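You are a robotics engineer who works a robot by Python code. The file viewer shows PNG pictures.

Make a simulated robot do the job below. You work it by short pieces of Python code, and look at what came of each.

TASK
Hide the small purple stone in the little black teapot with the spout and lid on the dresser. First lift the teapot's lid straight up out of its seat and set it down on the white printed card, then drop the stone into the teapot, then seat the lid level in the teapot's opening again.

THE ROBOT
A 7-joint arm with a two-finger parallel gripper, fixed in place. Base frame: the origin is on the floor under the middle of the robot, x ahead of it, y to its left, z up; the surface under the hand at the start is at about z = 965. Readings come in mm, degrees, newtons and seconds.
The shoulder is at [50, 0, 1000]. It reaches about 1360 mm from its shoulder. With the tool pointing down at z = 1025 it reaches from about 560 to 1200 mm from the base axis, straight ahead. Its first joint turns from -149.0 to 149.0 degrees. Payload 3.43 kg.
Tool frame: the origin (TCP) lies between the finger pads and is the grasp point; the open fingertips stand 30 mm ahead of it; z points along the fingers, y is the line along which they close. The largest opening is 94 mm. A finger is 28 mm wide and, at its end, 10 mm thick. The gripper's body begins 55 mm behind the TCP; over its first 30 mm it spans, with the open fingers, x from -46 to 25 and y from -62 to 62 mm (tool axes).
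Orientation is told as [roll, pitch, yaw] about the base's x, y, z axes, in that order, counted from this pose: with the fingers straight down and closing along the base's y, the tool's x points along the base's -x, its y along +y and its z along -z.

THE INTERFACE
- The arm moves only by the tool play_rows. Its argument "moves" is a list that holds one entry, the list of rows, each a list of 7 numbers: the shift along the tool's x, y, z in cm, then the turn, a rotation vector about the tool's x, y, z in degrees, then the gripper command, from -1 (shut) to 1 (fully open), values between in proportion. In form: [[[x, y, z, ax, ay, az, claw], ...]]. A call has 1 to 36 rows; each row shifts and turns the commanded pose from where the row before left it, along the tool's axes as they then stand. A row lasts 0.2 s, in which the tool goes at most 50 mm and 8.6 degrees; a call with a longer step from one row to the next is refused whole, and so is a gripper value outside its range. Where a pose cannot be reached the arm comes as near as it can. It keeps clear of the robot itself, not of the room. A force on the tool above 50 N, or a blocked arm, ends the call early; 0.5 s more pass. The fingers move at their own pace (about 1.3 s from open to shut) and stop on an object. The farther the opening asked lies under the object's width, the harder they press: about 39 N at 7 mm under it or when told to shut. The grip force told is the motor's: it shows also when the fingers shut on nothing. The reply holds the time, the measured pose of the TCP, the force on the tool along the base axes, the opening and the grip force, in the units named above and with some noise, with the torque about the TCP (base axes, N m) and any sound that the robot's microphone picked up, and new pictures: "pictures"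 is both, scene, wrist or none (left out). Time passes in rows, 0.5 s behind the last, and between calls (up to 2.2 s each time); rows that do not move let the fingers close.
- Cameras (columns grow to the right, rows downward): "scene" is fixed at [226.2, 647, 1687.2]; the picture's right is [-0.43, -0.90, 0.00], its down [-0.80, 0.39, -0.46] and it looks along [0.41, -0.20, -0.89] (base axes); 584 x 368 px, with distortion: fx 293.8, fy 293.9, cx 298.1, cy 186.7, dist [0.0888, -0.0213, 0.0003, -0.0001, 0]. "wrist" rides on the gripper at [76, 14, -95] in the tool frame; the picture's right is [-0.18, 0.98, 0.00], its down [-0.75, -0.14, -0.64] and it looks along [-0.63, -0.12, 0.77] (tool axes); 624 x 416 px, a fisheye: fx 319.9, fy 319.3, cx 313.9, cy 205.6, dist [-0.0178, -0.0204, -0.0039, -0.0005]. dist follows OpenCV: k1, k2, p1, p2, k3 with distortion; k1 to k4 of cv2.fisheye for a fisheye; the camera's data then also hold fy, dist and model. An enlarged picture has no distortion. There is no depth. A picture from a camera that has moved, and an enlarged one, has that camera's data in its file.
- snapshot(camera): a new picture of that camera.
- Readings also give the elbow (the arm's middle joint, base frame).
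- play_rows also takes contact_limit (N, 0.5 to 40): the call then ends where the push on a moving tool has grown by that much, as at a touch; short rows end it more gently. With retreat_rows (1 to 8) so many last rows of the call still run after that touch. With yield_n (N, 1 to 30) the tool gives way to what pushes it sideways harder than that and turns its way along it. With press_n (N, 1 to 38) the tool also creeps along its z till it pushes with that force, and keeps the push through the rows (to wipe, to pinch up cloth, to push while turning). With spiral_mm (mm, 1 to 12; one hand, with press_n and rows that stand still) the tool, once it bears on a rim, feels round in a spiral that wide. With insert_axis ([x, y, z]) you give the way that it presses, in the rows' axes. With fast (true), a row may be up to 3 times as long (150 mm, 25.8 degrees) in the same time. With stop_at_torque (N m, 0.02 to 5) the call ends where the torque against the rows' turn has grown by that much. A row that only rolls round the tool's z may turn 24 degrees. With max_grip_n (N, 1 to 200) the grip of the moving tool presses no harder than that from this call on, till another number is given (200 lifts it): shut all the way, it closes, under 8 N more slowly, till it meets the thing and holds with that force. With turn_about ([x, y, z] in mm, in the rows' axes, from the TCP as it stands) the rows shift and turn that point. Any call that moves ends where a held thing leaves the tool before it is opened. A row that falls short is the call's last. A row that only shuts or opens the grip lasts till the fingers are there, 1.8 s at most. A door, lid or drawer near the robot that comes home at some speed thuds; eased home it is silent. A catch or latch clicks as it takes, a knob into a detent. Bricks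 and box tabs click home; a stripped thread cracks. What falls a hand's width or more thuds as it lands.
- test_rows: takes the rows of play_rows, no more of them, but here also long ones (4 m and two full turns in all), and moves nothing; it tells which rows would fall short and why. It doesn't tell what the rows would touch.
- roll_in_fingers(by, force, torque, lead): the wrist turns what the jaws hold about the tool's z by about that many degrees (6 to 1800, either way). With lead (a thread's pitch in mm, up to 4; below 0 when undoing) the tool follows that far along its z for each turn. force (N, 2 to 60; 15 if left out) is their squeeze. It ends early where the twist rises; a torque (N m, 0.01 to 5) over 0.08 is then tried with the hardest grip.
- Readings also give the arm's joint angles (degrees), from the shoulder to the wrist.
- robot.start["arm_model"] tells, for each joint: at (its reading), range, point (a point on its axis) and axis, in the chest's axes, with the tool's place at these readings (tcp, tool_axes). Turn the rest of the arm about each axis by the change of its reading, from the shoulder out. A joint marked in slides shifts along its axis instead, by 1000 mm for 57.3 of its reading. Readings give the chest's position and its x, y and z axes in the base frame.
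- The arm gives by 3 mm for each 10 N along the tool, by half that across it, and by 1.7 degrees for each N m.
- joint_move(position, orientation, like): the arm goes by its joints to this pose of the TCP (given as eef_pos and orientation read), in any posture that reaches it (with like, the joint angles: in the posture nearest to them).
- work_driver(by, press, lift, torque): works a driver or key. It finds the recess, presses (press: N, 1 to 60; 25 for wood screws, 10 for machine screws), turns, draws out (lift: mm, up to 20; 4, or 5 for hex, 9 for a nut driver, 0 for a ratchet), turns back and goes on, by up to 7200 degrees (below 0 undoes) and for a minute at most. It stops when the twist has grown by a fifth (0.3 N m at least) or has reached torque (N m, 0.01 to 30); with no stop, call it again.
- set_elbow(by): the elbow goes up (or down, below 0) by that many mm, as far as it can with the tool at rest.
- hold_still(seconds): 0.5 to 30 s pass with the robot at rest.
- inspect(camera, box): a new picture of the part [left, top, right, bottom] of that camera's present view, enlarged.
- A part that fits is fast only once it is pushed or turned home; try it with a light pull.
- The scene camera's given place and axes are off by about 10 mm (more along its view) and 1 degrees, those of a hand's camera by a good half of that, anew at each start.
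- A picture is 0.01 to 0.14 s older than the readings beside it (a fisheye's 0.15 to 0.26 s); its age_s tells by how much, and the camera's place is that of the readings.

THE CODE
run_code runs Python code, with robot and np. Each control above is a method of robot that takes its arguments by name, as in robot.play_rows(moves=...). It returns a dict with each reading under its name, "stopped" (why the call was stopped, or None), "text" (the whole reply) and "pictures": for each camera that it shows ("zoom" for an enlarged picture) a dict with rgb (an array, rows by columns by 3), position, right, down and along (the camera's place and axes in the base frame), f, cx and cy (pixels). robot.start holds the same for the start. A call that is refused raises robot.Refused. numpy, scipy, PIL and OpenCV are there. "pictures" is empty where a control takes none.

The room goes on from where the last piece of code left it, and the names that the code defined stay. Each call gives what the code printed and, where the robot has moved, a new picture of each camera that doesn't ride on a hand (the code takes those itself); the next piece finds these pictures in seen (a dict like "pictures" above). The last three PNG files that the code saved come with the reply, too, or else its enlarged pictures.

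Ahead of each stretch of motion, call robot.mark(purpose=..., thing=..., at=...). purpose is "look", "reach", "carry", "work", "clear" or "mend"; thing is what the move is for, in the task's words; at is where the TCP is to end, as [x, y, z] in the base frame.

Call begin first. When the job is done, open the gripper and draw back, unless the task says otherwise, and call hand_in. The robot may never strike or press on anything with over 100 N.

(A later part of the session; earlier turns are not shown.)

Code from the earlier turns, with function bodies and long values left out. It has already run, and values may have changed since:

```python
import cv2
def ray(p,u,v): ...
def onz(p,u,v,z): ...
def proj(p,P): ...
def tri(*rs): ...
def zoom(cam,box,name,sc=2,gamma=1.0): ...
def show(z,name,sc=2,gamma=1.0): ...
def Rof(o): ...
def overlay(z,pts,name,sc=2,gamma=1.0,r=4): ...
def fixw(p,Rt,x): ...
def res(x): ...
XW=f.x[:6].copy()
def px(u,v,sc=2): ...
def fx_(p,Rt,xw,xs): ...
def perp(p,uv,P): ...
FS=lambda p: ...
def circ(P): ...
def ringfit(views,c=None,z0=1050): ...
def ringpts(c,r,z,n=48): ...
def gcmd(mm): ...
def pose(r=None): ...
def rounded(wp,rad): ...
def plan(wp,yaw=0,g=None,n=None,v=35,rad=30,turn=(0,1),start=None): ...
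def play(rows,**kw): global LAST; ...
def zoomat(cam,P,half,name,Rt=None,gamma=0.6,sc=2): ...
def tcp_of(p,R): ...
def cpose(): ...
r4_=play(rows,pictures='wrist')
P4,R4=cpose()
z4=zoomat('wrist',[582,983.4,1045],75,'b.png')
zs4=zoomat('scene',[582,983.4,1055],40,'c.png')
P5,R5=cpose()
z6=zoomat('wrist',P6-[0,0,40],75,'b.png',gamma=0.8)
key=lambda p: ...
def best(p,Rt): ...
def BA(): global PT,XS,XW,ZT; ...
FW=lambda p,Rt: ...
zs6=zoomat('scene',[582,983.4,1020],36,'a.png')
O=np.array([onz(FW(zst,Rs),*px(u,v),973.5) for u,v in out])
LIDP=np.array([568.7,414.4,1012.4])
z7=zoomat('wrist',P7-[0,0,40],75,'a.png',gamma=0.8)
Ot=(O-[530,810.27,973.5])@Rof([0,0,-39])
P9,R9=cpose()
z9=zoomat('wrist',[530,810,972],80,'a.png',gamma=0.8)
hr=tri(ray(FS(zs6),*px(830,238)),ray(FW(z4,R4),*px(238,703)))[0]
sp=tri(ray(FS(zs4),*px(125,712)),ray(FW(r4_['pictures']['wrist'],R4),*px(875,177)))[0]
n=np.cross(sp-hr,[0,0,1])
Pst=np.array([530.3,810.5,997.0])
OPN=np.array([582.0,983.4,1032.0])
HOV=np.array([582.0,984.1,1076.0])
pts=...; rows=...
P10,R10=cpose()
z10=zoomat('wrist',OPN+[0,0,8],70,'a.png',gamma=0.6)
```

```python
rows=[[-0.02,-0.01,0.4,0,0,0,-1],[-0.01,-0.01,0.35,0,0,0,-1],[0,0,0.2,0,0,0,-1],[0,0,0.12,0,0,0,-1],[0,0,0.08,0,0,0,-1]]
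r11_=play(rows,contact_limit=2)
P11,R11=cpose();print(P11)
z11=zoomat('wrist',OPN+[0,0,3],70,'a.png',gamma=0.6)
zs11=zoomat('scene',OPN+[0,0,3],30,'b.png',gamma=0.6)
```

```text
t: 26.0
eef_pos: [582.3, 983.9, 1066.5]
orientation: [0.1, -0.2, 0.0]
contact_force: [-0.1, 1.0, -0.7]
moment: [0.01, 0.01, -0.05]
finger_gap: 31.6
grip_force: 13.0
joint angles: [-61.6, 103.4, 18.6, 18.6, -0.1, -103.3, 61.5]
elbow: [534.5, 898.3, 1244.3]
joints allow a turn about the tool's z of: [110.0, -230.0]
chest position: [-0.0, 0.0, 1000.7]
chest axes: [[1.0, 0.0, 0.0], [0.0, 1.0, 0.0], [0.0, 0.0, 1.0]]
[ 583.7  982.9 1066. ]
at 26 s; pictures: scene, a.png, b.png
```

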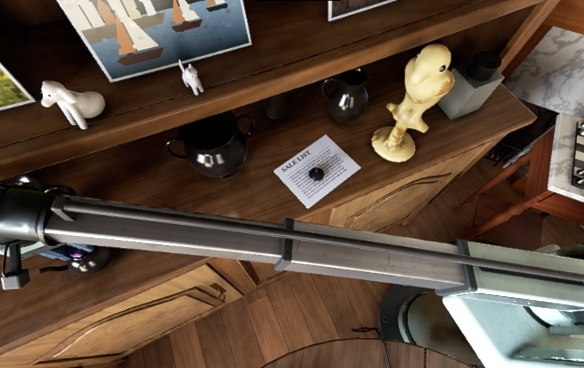

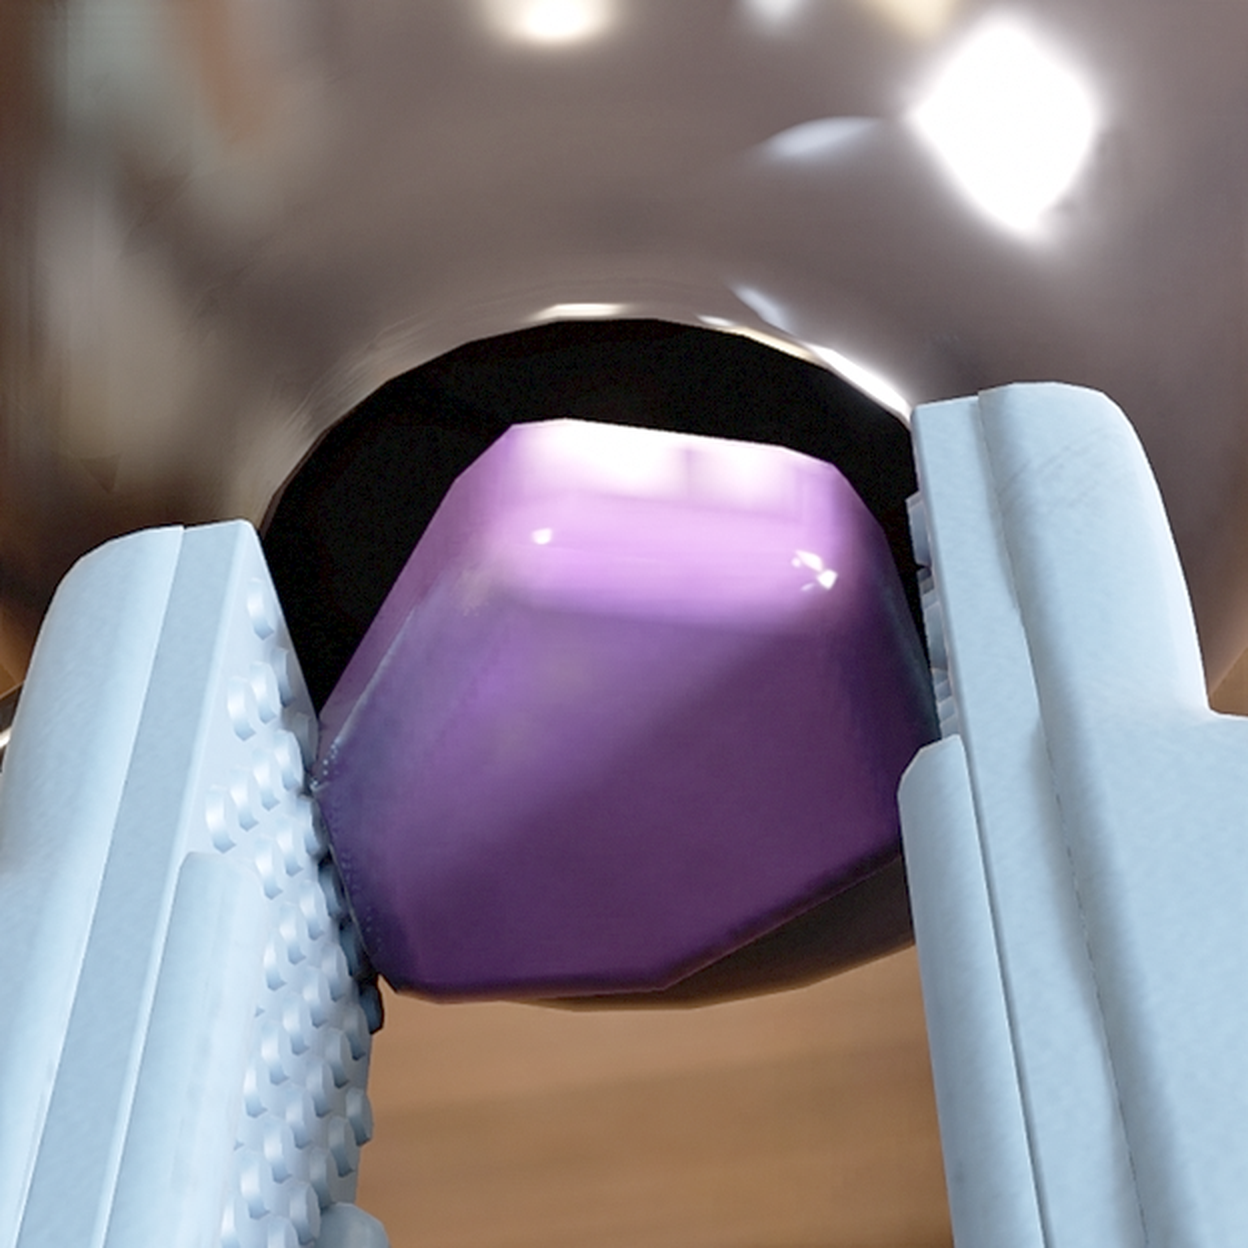

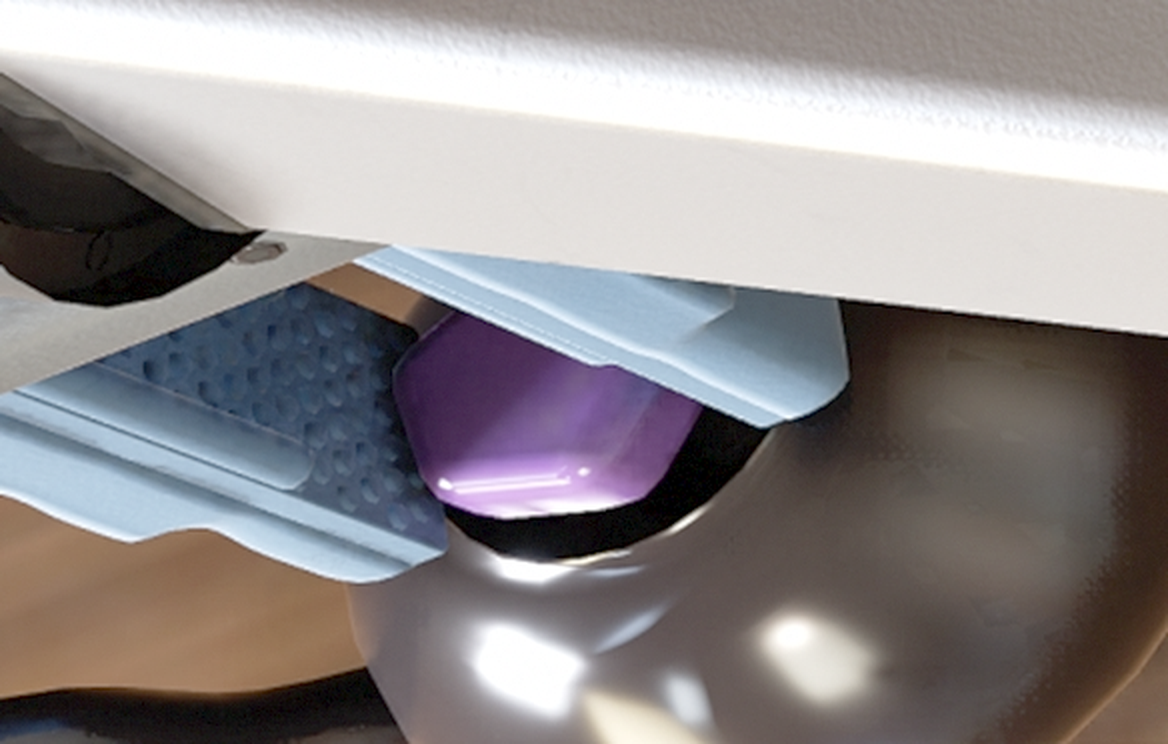

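```python
robot.mark(purpose='clear',thing="small purple stone",at=[582.4,983.8,1066])
r12_=play([[0,0,0,0,0,0,gcmd(42)]],pictures='wrist')
P12,R12=cpose();print(P12)
z12=zoomat('wrist',OPN+[0,0,0],70,'a.png',gamma=0.5)
zs12=zoomat('scene',OPN+[0,0,3],30,'b.png',gamma=0.6)
zs12l=zoomat('scene',[568.7,414.4,980],16,'c.png',gamma=0.7)
```

```text
t: 27.0
eef_pos: [582.3, 983.9, 1066.4]
orientation: [0.1, -0.2, 0.0]
contact_force: [-0.6, 0.2, 0.4]
mean force: [0.1, 0.2, -0.26]
moment: [0.02, 0.0, 0.02]
finger_gap: 41.6
grip_force: 0.0
joint angles: [-61.6, 103.4, 18.6, 18.6, -0.1, -103.3, 61.5]
elbow: [534.5, 898.3, 1244.3]
joints allow a turn about the tool's z of: [110.0, -230.0]
chest position: [-0.0, 0.0, 1000.7]
chest axes: [[1.0, 0.0, 0.0], [0.0, 1.0, 0.0], [0.0, 0.0, 1.0]]
[ 583.7  982.9 1065.9]
at 27 s; pictures: scene, a.png, b.png, c.png
```

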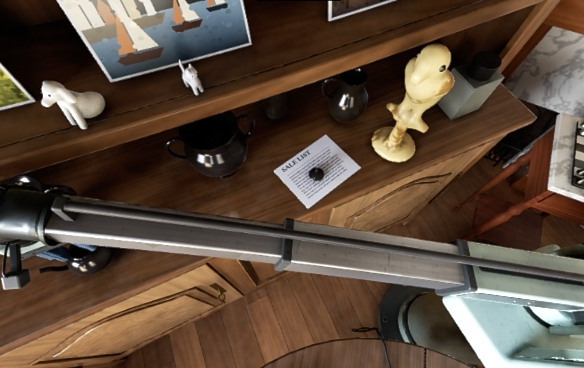

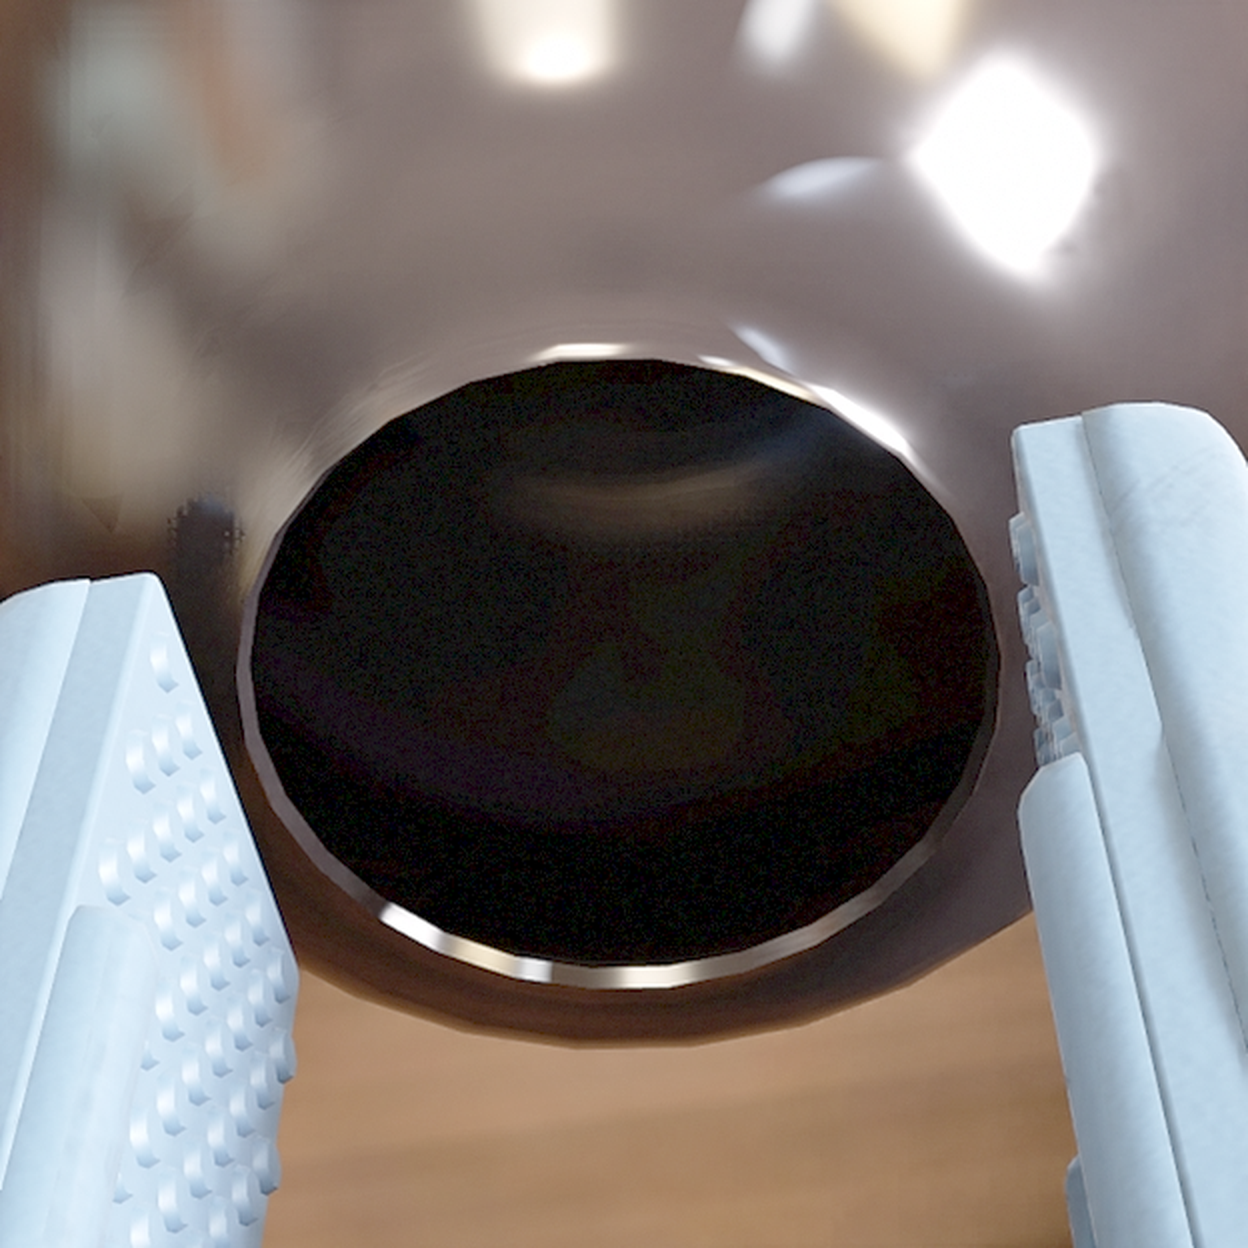

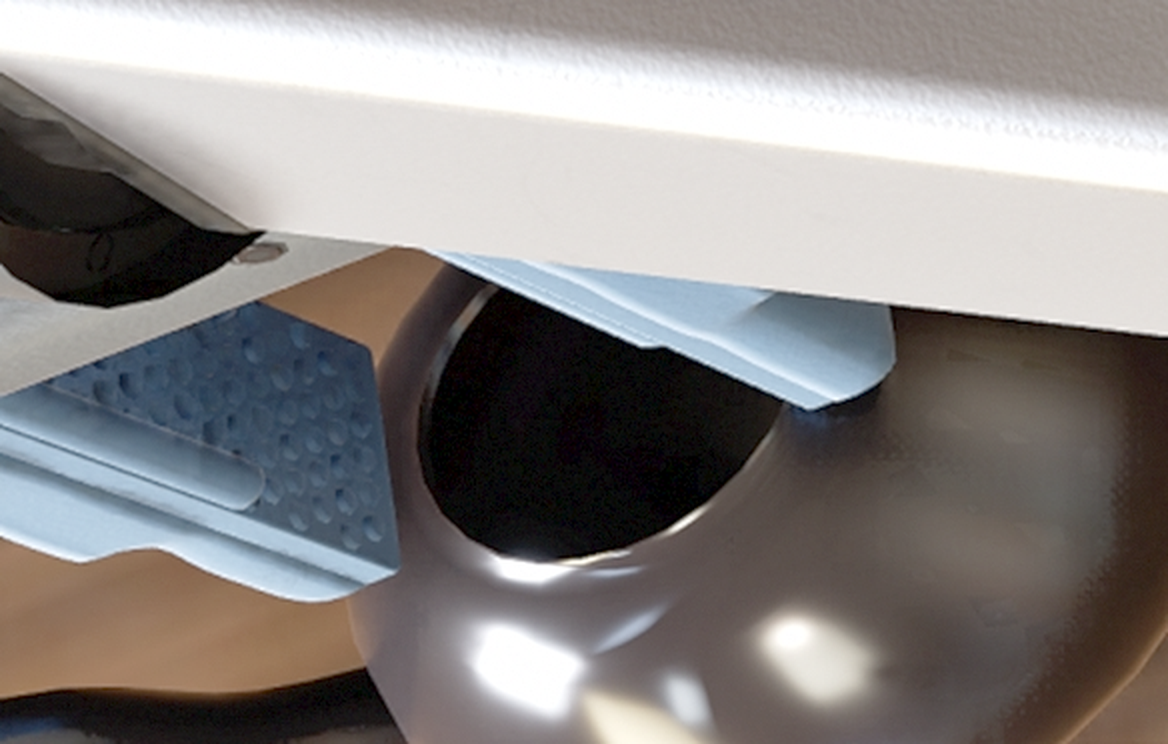

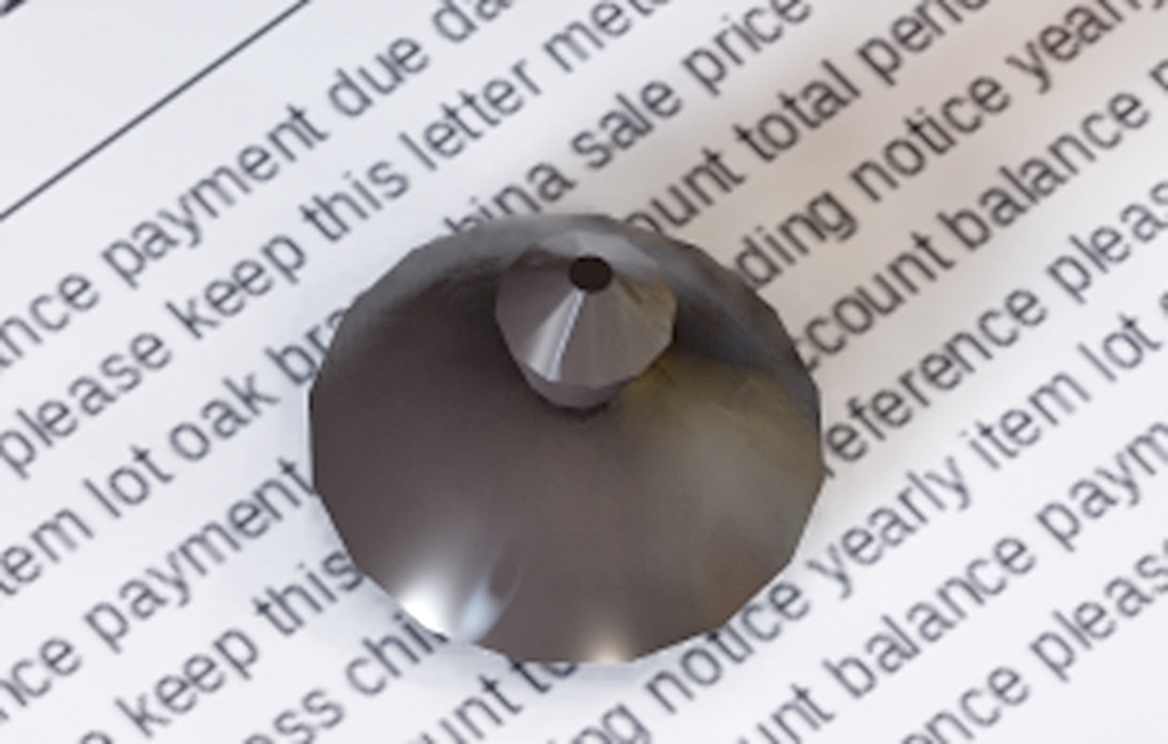

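```python
show(r12_['pictures']['wrist'],'c.png',2,0.7)
Pn=np.array([582.6,983.7,1066.0])
rows,pts=plan([Pn+[0,0,38],[558,720,1096],LIDP+[0,0,62],LIDP],yaw=0,g=lambda s:gcmd(42 if s<0.1 else 32),v=36,rad=[26,150,40],turn=(0,0.5),start=(Pn,Rof([0.1,-0.17,0.03])))
print(pts)
robot.mark(purpose='reach',thing="teapot's lid",at=LIDP.tolist())
r13_=play(rows,pictures='wrist')
P13,R13=cpose();print(P13)
z13=zoomat('wrist',P13-[0,0,40],75,'a.png',gamma=0.6)
zs13=zoom('scene',[0,170,210,310],'b.png',2,0.7)
print([ (z['f'],z['cx'],z['cy']) for z in (z7,z13)])
```

```text
[[ 582.6  983.7 1071.3]
 [ 582.5  982.7 1087. ]
 [ 580.8  964.3 1102.9]
 [ 577.4  927.6 1102.3]
 [ 574.   891.  1101.2]
 [ 570.5  854.3 1100.1]
 [ 567.4  817.7 1098.9]
 [ 565.   781.  1097.4]
 [ 563.3  744.2 1095.8]
 [ 562.2  707.5 1093.9]
 [ 561.7  670.7 1091.9]
 [ 561.8  633.9 1089.7]
 [ 562.5  597.2 1087.3]
 [ 563.6  560.5 1084.7]
 [ 564.9  523.8 1082.1]
 [ 566.2  487.1 1079.5]
 [ 567.4  450.4 1076.8]
 [ 568.5  419.9 1058.9]
 [ 568.7  414.4 1033.4]
 [ 568.7  414.4 1017.7]
 [ 568.7  414.4 1012.4]]
t: 31.7
eef_pos: [567.8, 414.0, 1011.6]
orientation: [0.1, -0.1, 0.1]
contact_force: [0.6, -0.1, 0.0]
moment: [0.02, -0.04, 0.0]
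finger_gap: 31.1
grip_force: 0.1
joint angles: [-38.6, 107.7, 5.6, 5.6, 0.0, -107.7, 38.5]
elbow: [493.4, 353.4, 1180.2]
joints allow a turn about the tool's z of: [130.0, -210.0]
chest position: [-0.0, 0.0, 1000.7]
chest axes: [[1.0, 0.0, 0.0], [0.0, 1.0, 0.0], [0.0, 0.0, 1.0]]
[ 567.6  413.7 1011.7]
[(1244.8, 306.8, 471.7), (1245.9, 302.7, 468.0)]
at 32 s; pictures: scene, c.png, a.png, b.png
```

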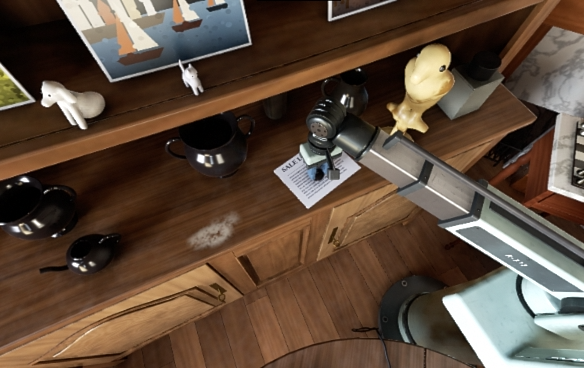

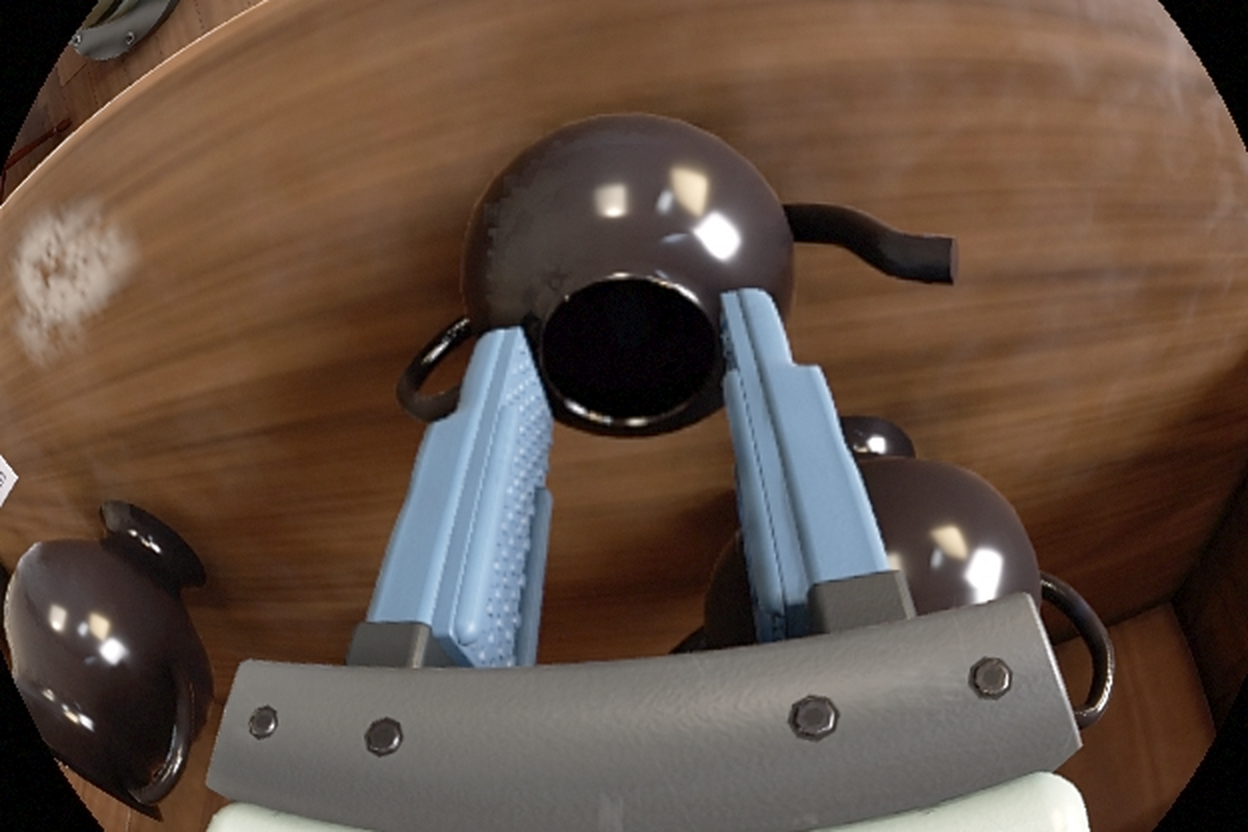

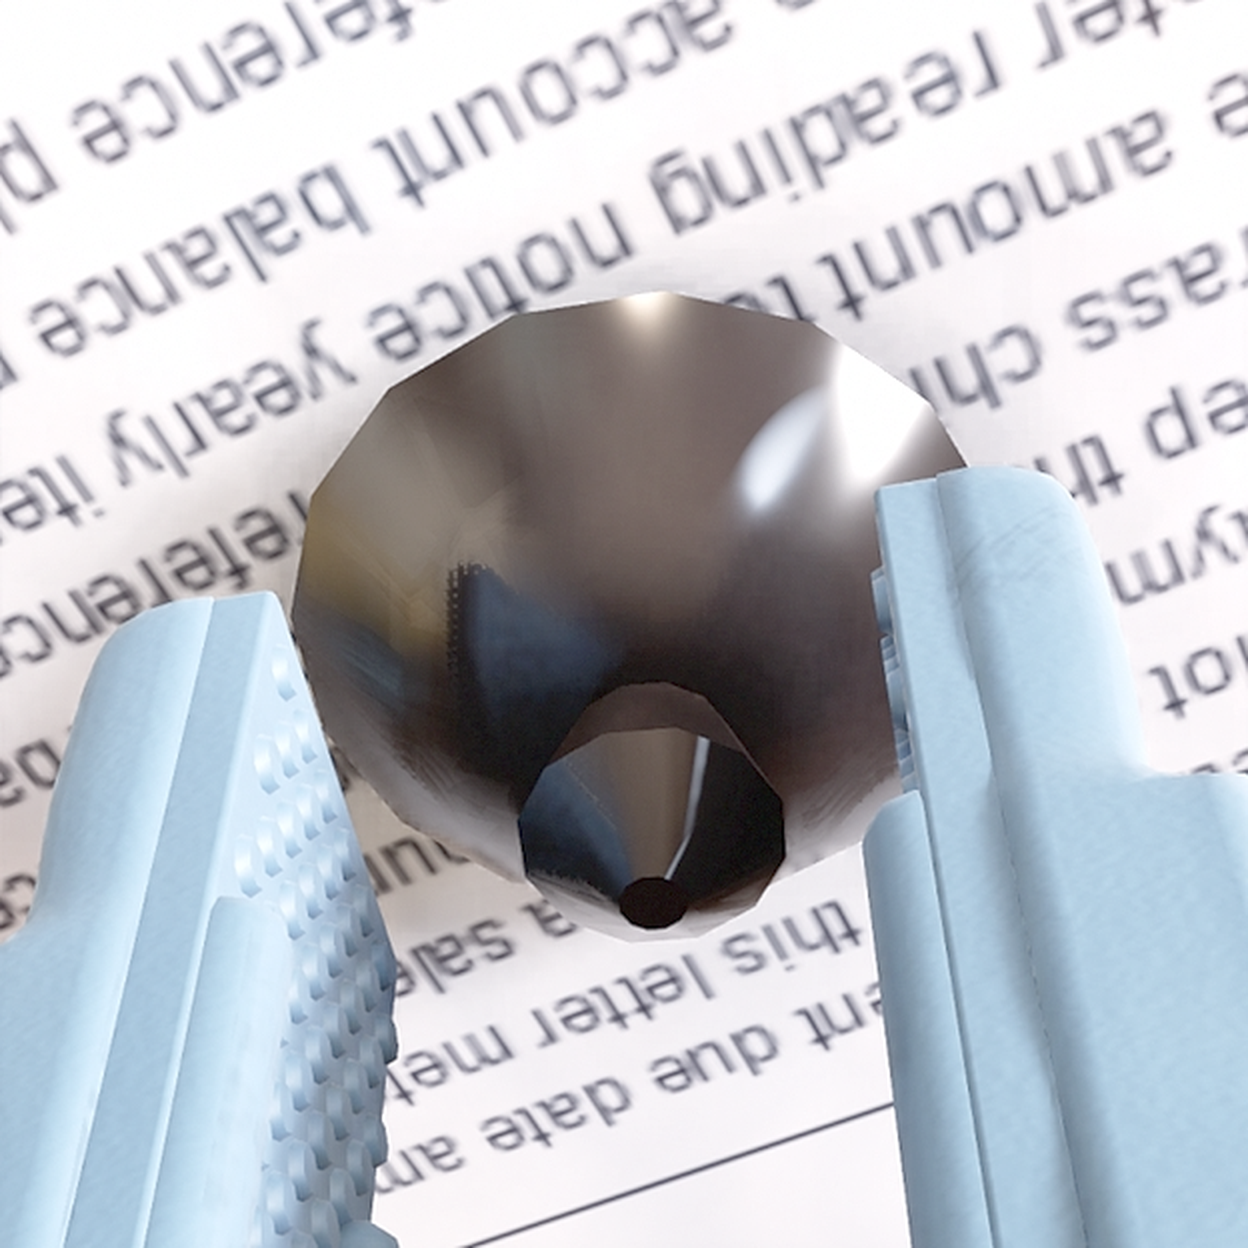

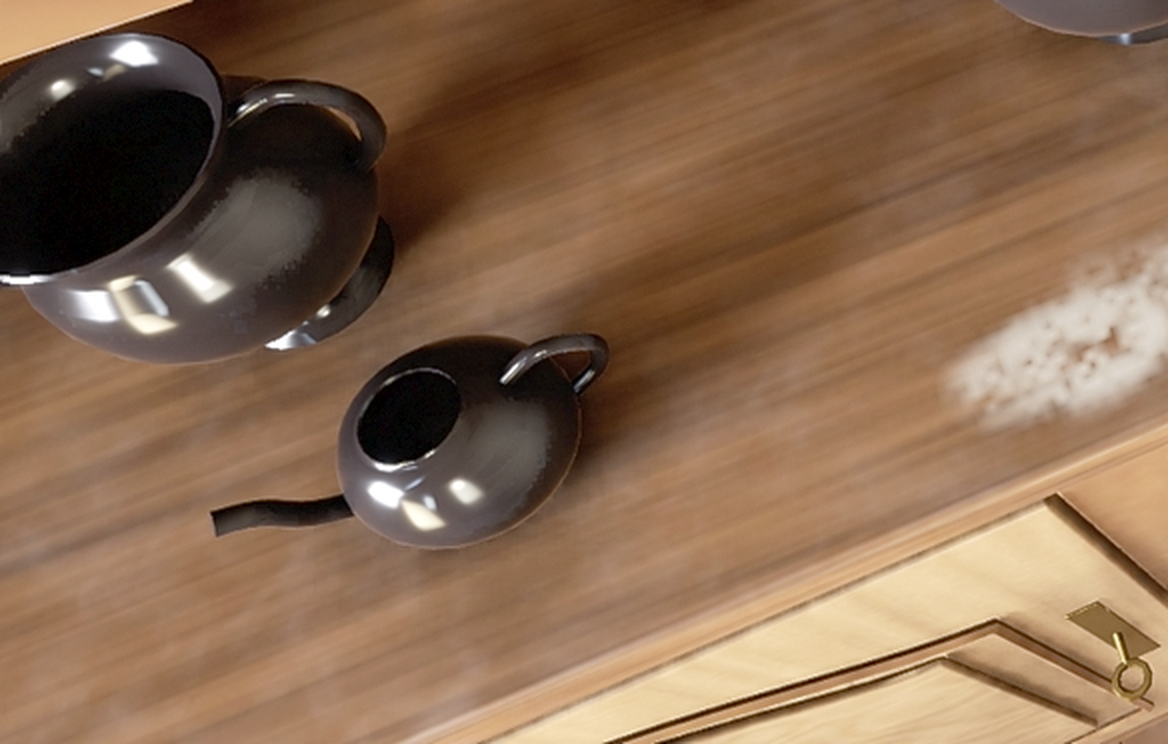

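```python
P13,R13=cpose();print(P13)
z13=zoomat('wrist',P13-[0,0,40],75,'a.png',gamma=0.6)
print([ (z['f'],z['cx'],z['cy'],z['age_s']) for z in (z7,z13)])
zs13b=zoomat('scene',P5-[0,0,50],30,'c.png',gamma=0.8)
```

```text
[ 567.6  413.7 1011.7]
[(1244.8, 306.8, 471.7, 0.216), (1245.9, 302.7, 468.0, 0.224)]
at 32 s; pictures: a.png, c.png
```

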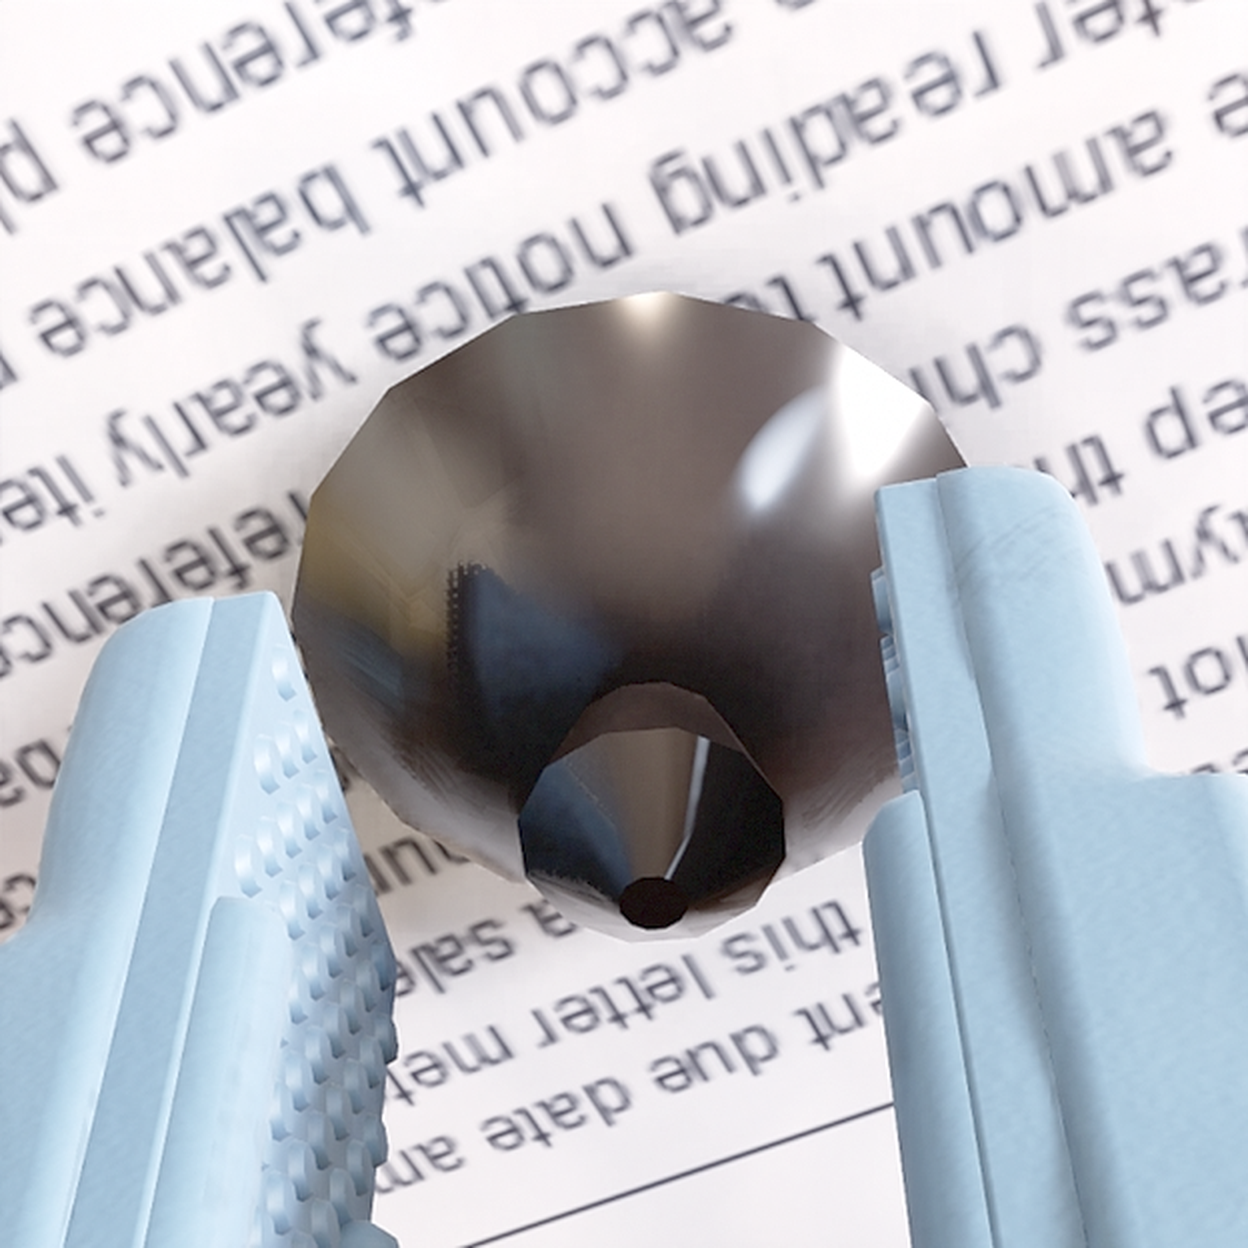

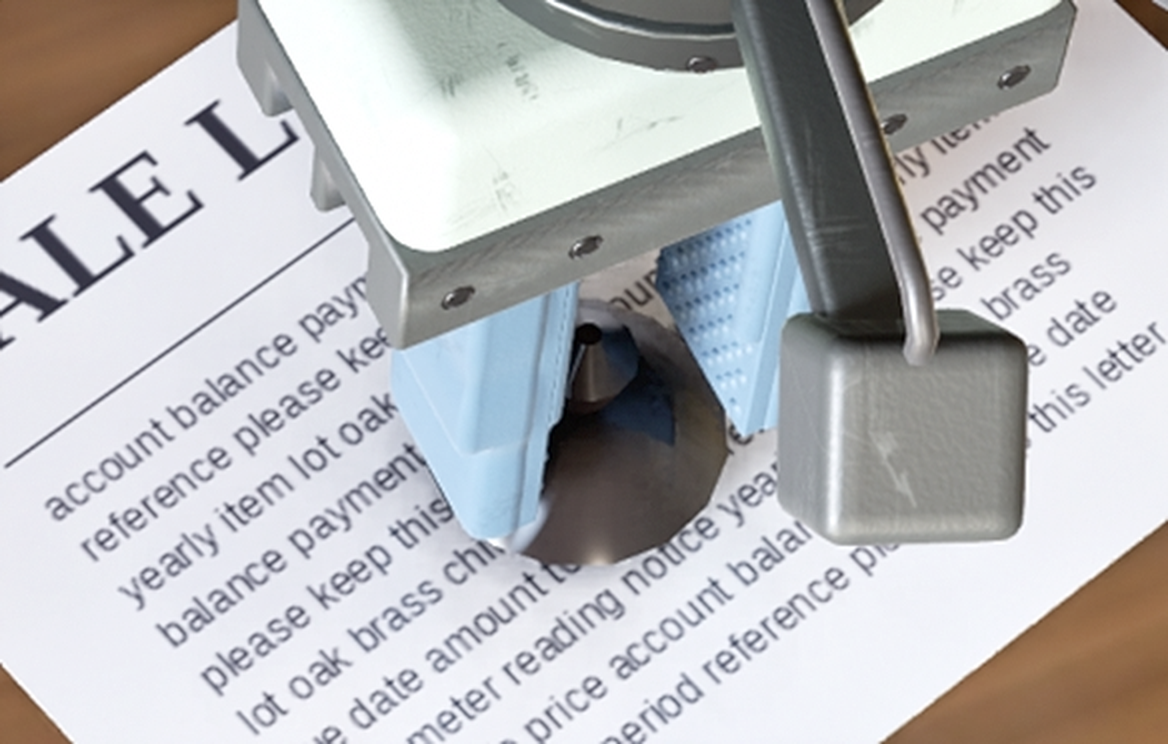

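```python
r14_=play([[-0.06,0.13,-0.06,0,0,0,-1]]+[[0,0,0,0,0,0,-1]]*5,max_grip_n=15)
P14,R14=cpose();print(P14)
z14=zoomat('wrist',P14-[0,0,40],75,'a.png',gamma=0.6)
print([ (z['f'],z['cx'],z['cy'],z['age_s']) for z in (z6,z14)])
def rewarp(z,ref):
    s=ref['f']/z['f'];M=np.array([[s,0,ref['cx']-s*z['cx']],[0,s,ref['cy']-s*z['cy']]]);return cv2.warpAffine(z['rgb'],M,ref['rgb'].shape[1::-1])
def cmp(za,zb,name,gamma=0.5):
    a=cv2.cvtColor(rewarp(za,zb),cv2.COLOR_RGB2GRAY);b=cv2.cvtColor(zb['rgb'],cv2.COLOR_RGB2GRAY)
    show({'rgb':np.dstack([a,b,b])},name,2,gamma)
cmp(z6,z14,'b.png')
```

```text
t: 33.2
eef_pos: [569.2, 414.6, 1011.1]
orientation: [0.1, -0.1, 0.1]
contact_force: [-0.2, -0.2, 0.8]
mean force: [-0.16, -0.04, 0.01]
moment: [0.02, -0.01, 0.0]
finger_gap: 14.3
grip_force: 13.8
joint angles: [-38.7, 107.8, 5.6, 5.6, 0.0, -107.8, 38.6]
elbow: [493.1, 353.7, 1180.7]
joints allow a turn about the tool's z of: [130.0, -210.0]
chest position: [-0.0, 0.0, 1000.7]
chest axes: [[1.0, 0.0, 0.0], [0.0, 1.0, 0.0], [0.0, 0.0, 1.0]]
[ 568.3  413.9 1012.5]
[(1244.8, 306.8, 471.7, 0.215), (1245.9, 302.7, 468.0, 0.226)]
at 33 s; pictures: scene, a.png, b.png
```

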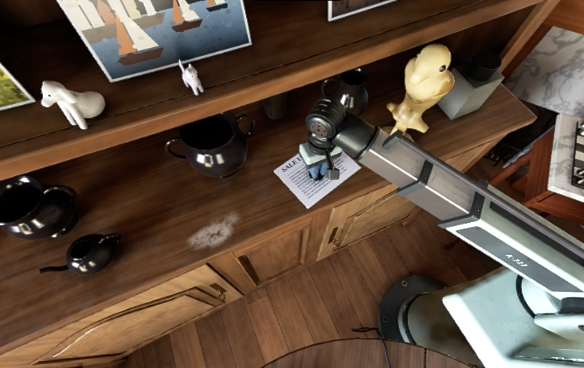

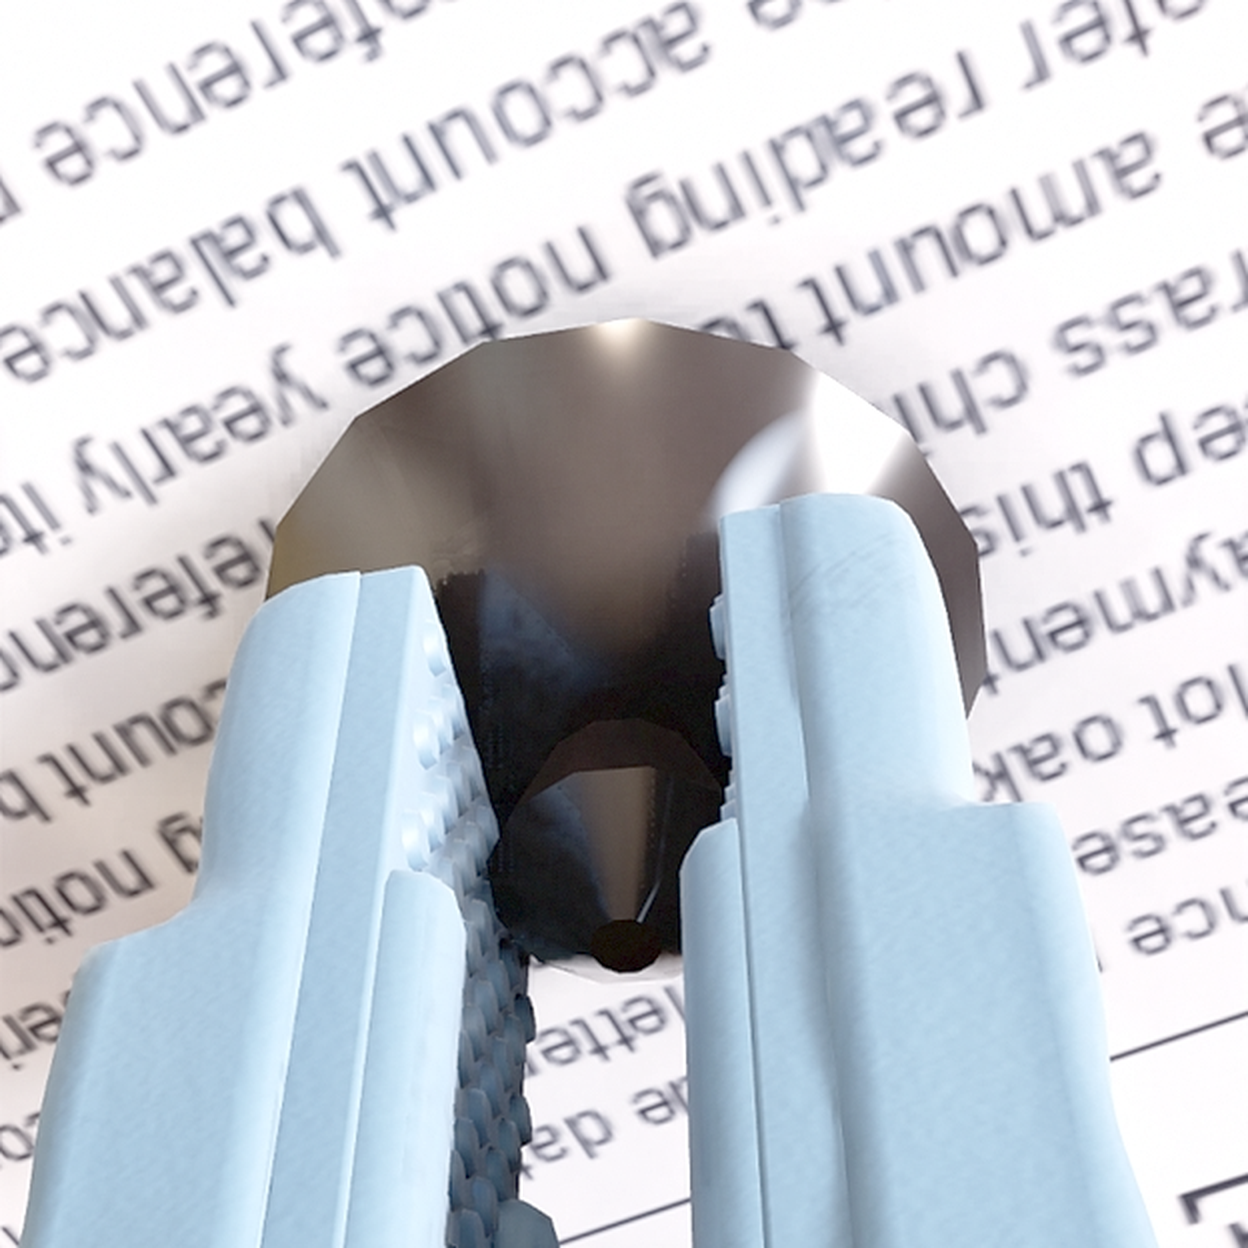

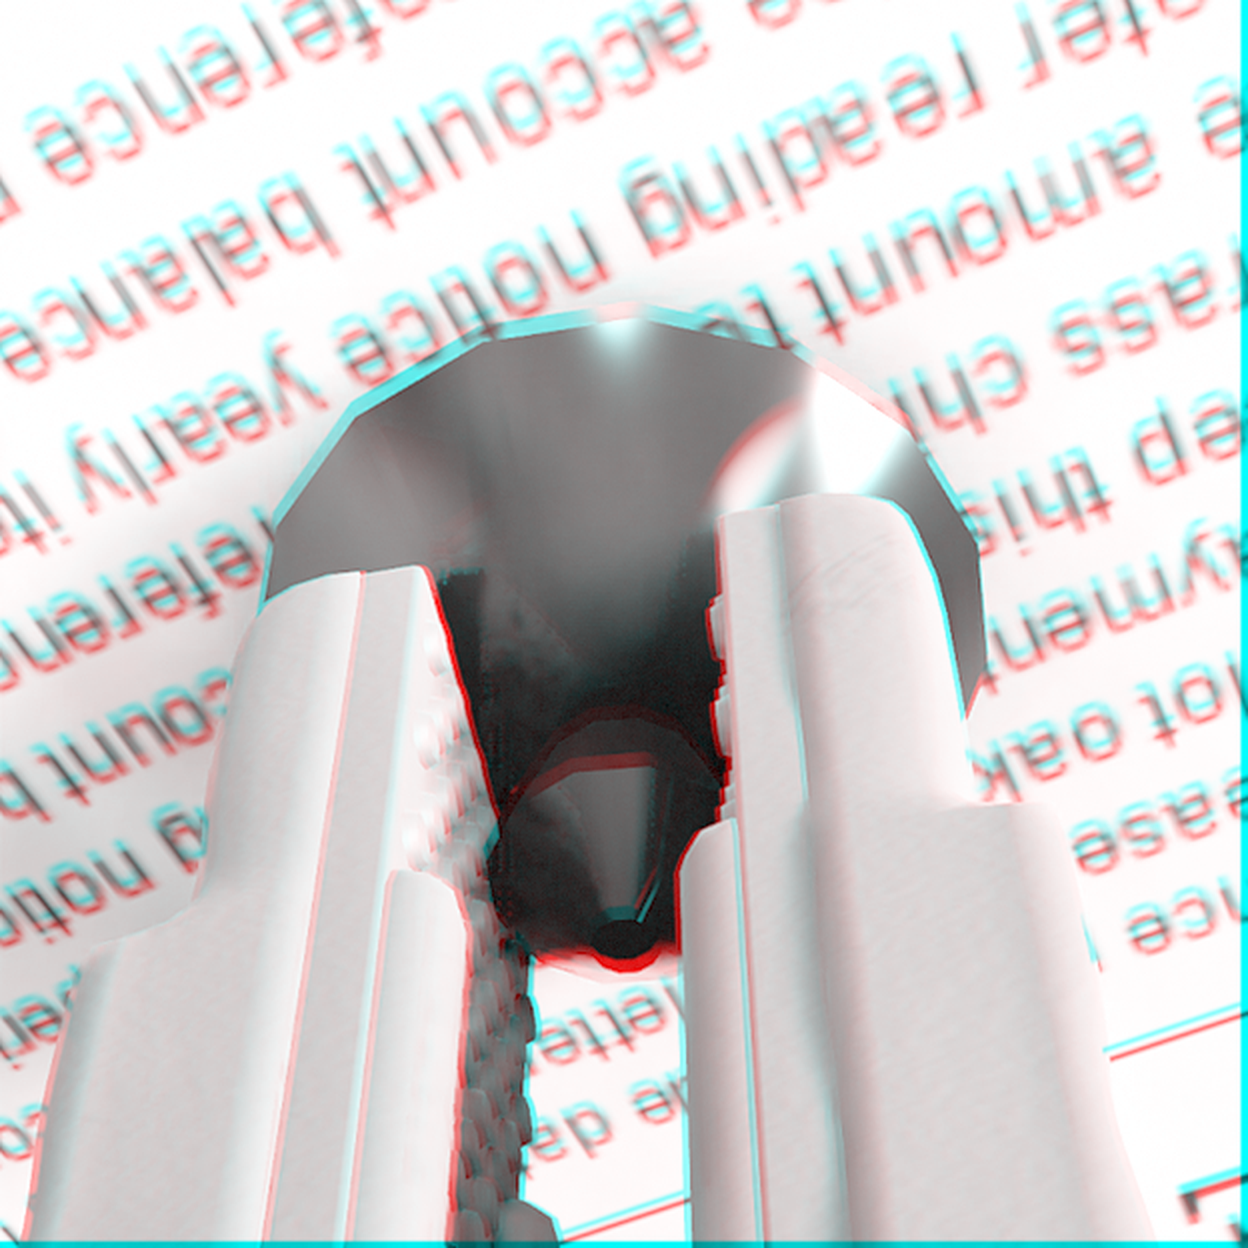

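```python
Pn=np.array([568.4,414.6,1011.9])
HV=np.array([581.3,983.4,1085.5])
rows,pts=plan([Pn+[0,0,62],[556,700,1100],[HV[0],HV[1],1114],HV],yaw=0,g=-1,v=36,rad=[45,150,26],turn=(0,0.5),start=(Pn,Rof([0.08,-0.1,0.08])))
print(pts);print(robot.test_rows(moves=[rows])['text'])
robot.mark(purpose='carry',thing="teapot's lid",at=[581.3,983.4,1074])
r15_=play(rows+[[0,0,0,0,0,0,-1]],pictures='wrist')
P15,R15=cpose();print(P15)
z15=zoomat('wrist',P15-[0,0,40],75,'a.png',gamma=0.6)
cmp(z14,z15,'b.png')
zs15=zoomat('scene',OPN+[0,0,3],30,'c.png',gamma=0.6)
```

```text
[[ 568.4  414.6 1017.1]
 [ 568.4  414.7 1032.6]
 [ 568.1  421.2 1057.3]
 [ 566.8  450.5 1076.6]
 [ 565.3  486.4 1080.5]
 [ 563.7  522.4 1083.8]
 [ 562.2  558.5 1087.1]
 [ 560.9  594.5 1090.2]
 [ 560.3  630.6 1093.3]
 [ 560.2  666.7 1096.1]
 [ 560.8  702.8 1098.7]
 [ 562.   738.9 1101.1]
 [ 563.8  775.  1103.4]
 [ 566.2  811.  1105.4]
 [ 569.1  847.1 1107.3]
 [ 572.3  883.1 1109. ]
 [ 575.6  919.1 1110.8]
 [ 578.8  955.1 1112.6]
 [ 580.9  978.7 1105.2]
 [ 581.3  983.3 1090.7]
 [ 581.3  983.4 1085.5]]
every row is in reach
t: 38.0
eef_pos: [583.4, 984.2, 1085.2]
orientation: [0.1, -0.1, 0.1]
contact_force: [0.9, 0.0, -0.3]
moment: [0.01, 0.0, 0.01]
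finger_gap: 14.0
grip_force: 13.3
joint angles: [-61.6, 104.3, 18.8, 18.8, 0.0, -104.3, 61.5]
elbow: [537.5, 895.2, 1262.6]
joints allow a turn about the tool's z of: [110.0, -230.0]
chest position: [-0.0, 0.0, 1000.7]
chest axes: [[1.0, 0.0, 0.0], [0.0, 1.0, 0.0], [0.0, 0.0, 1.0]]
[ 583.4  985.1 1086.2]
at 38 s; pictures: scene, a.png, b.png, c.png
```

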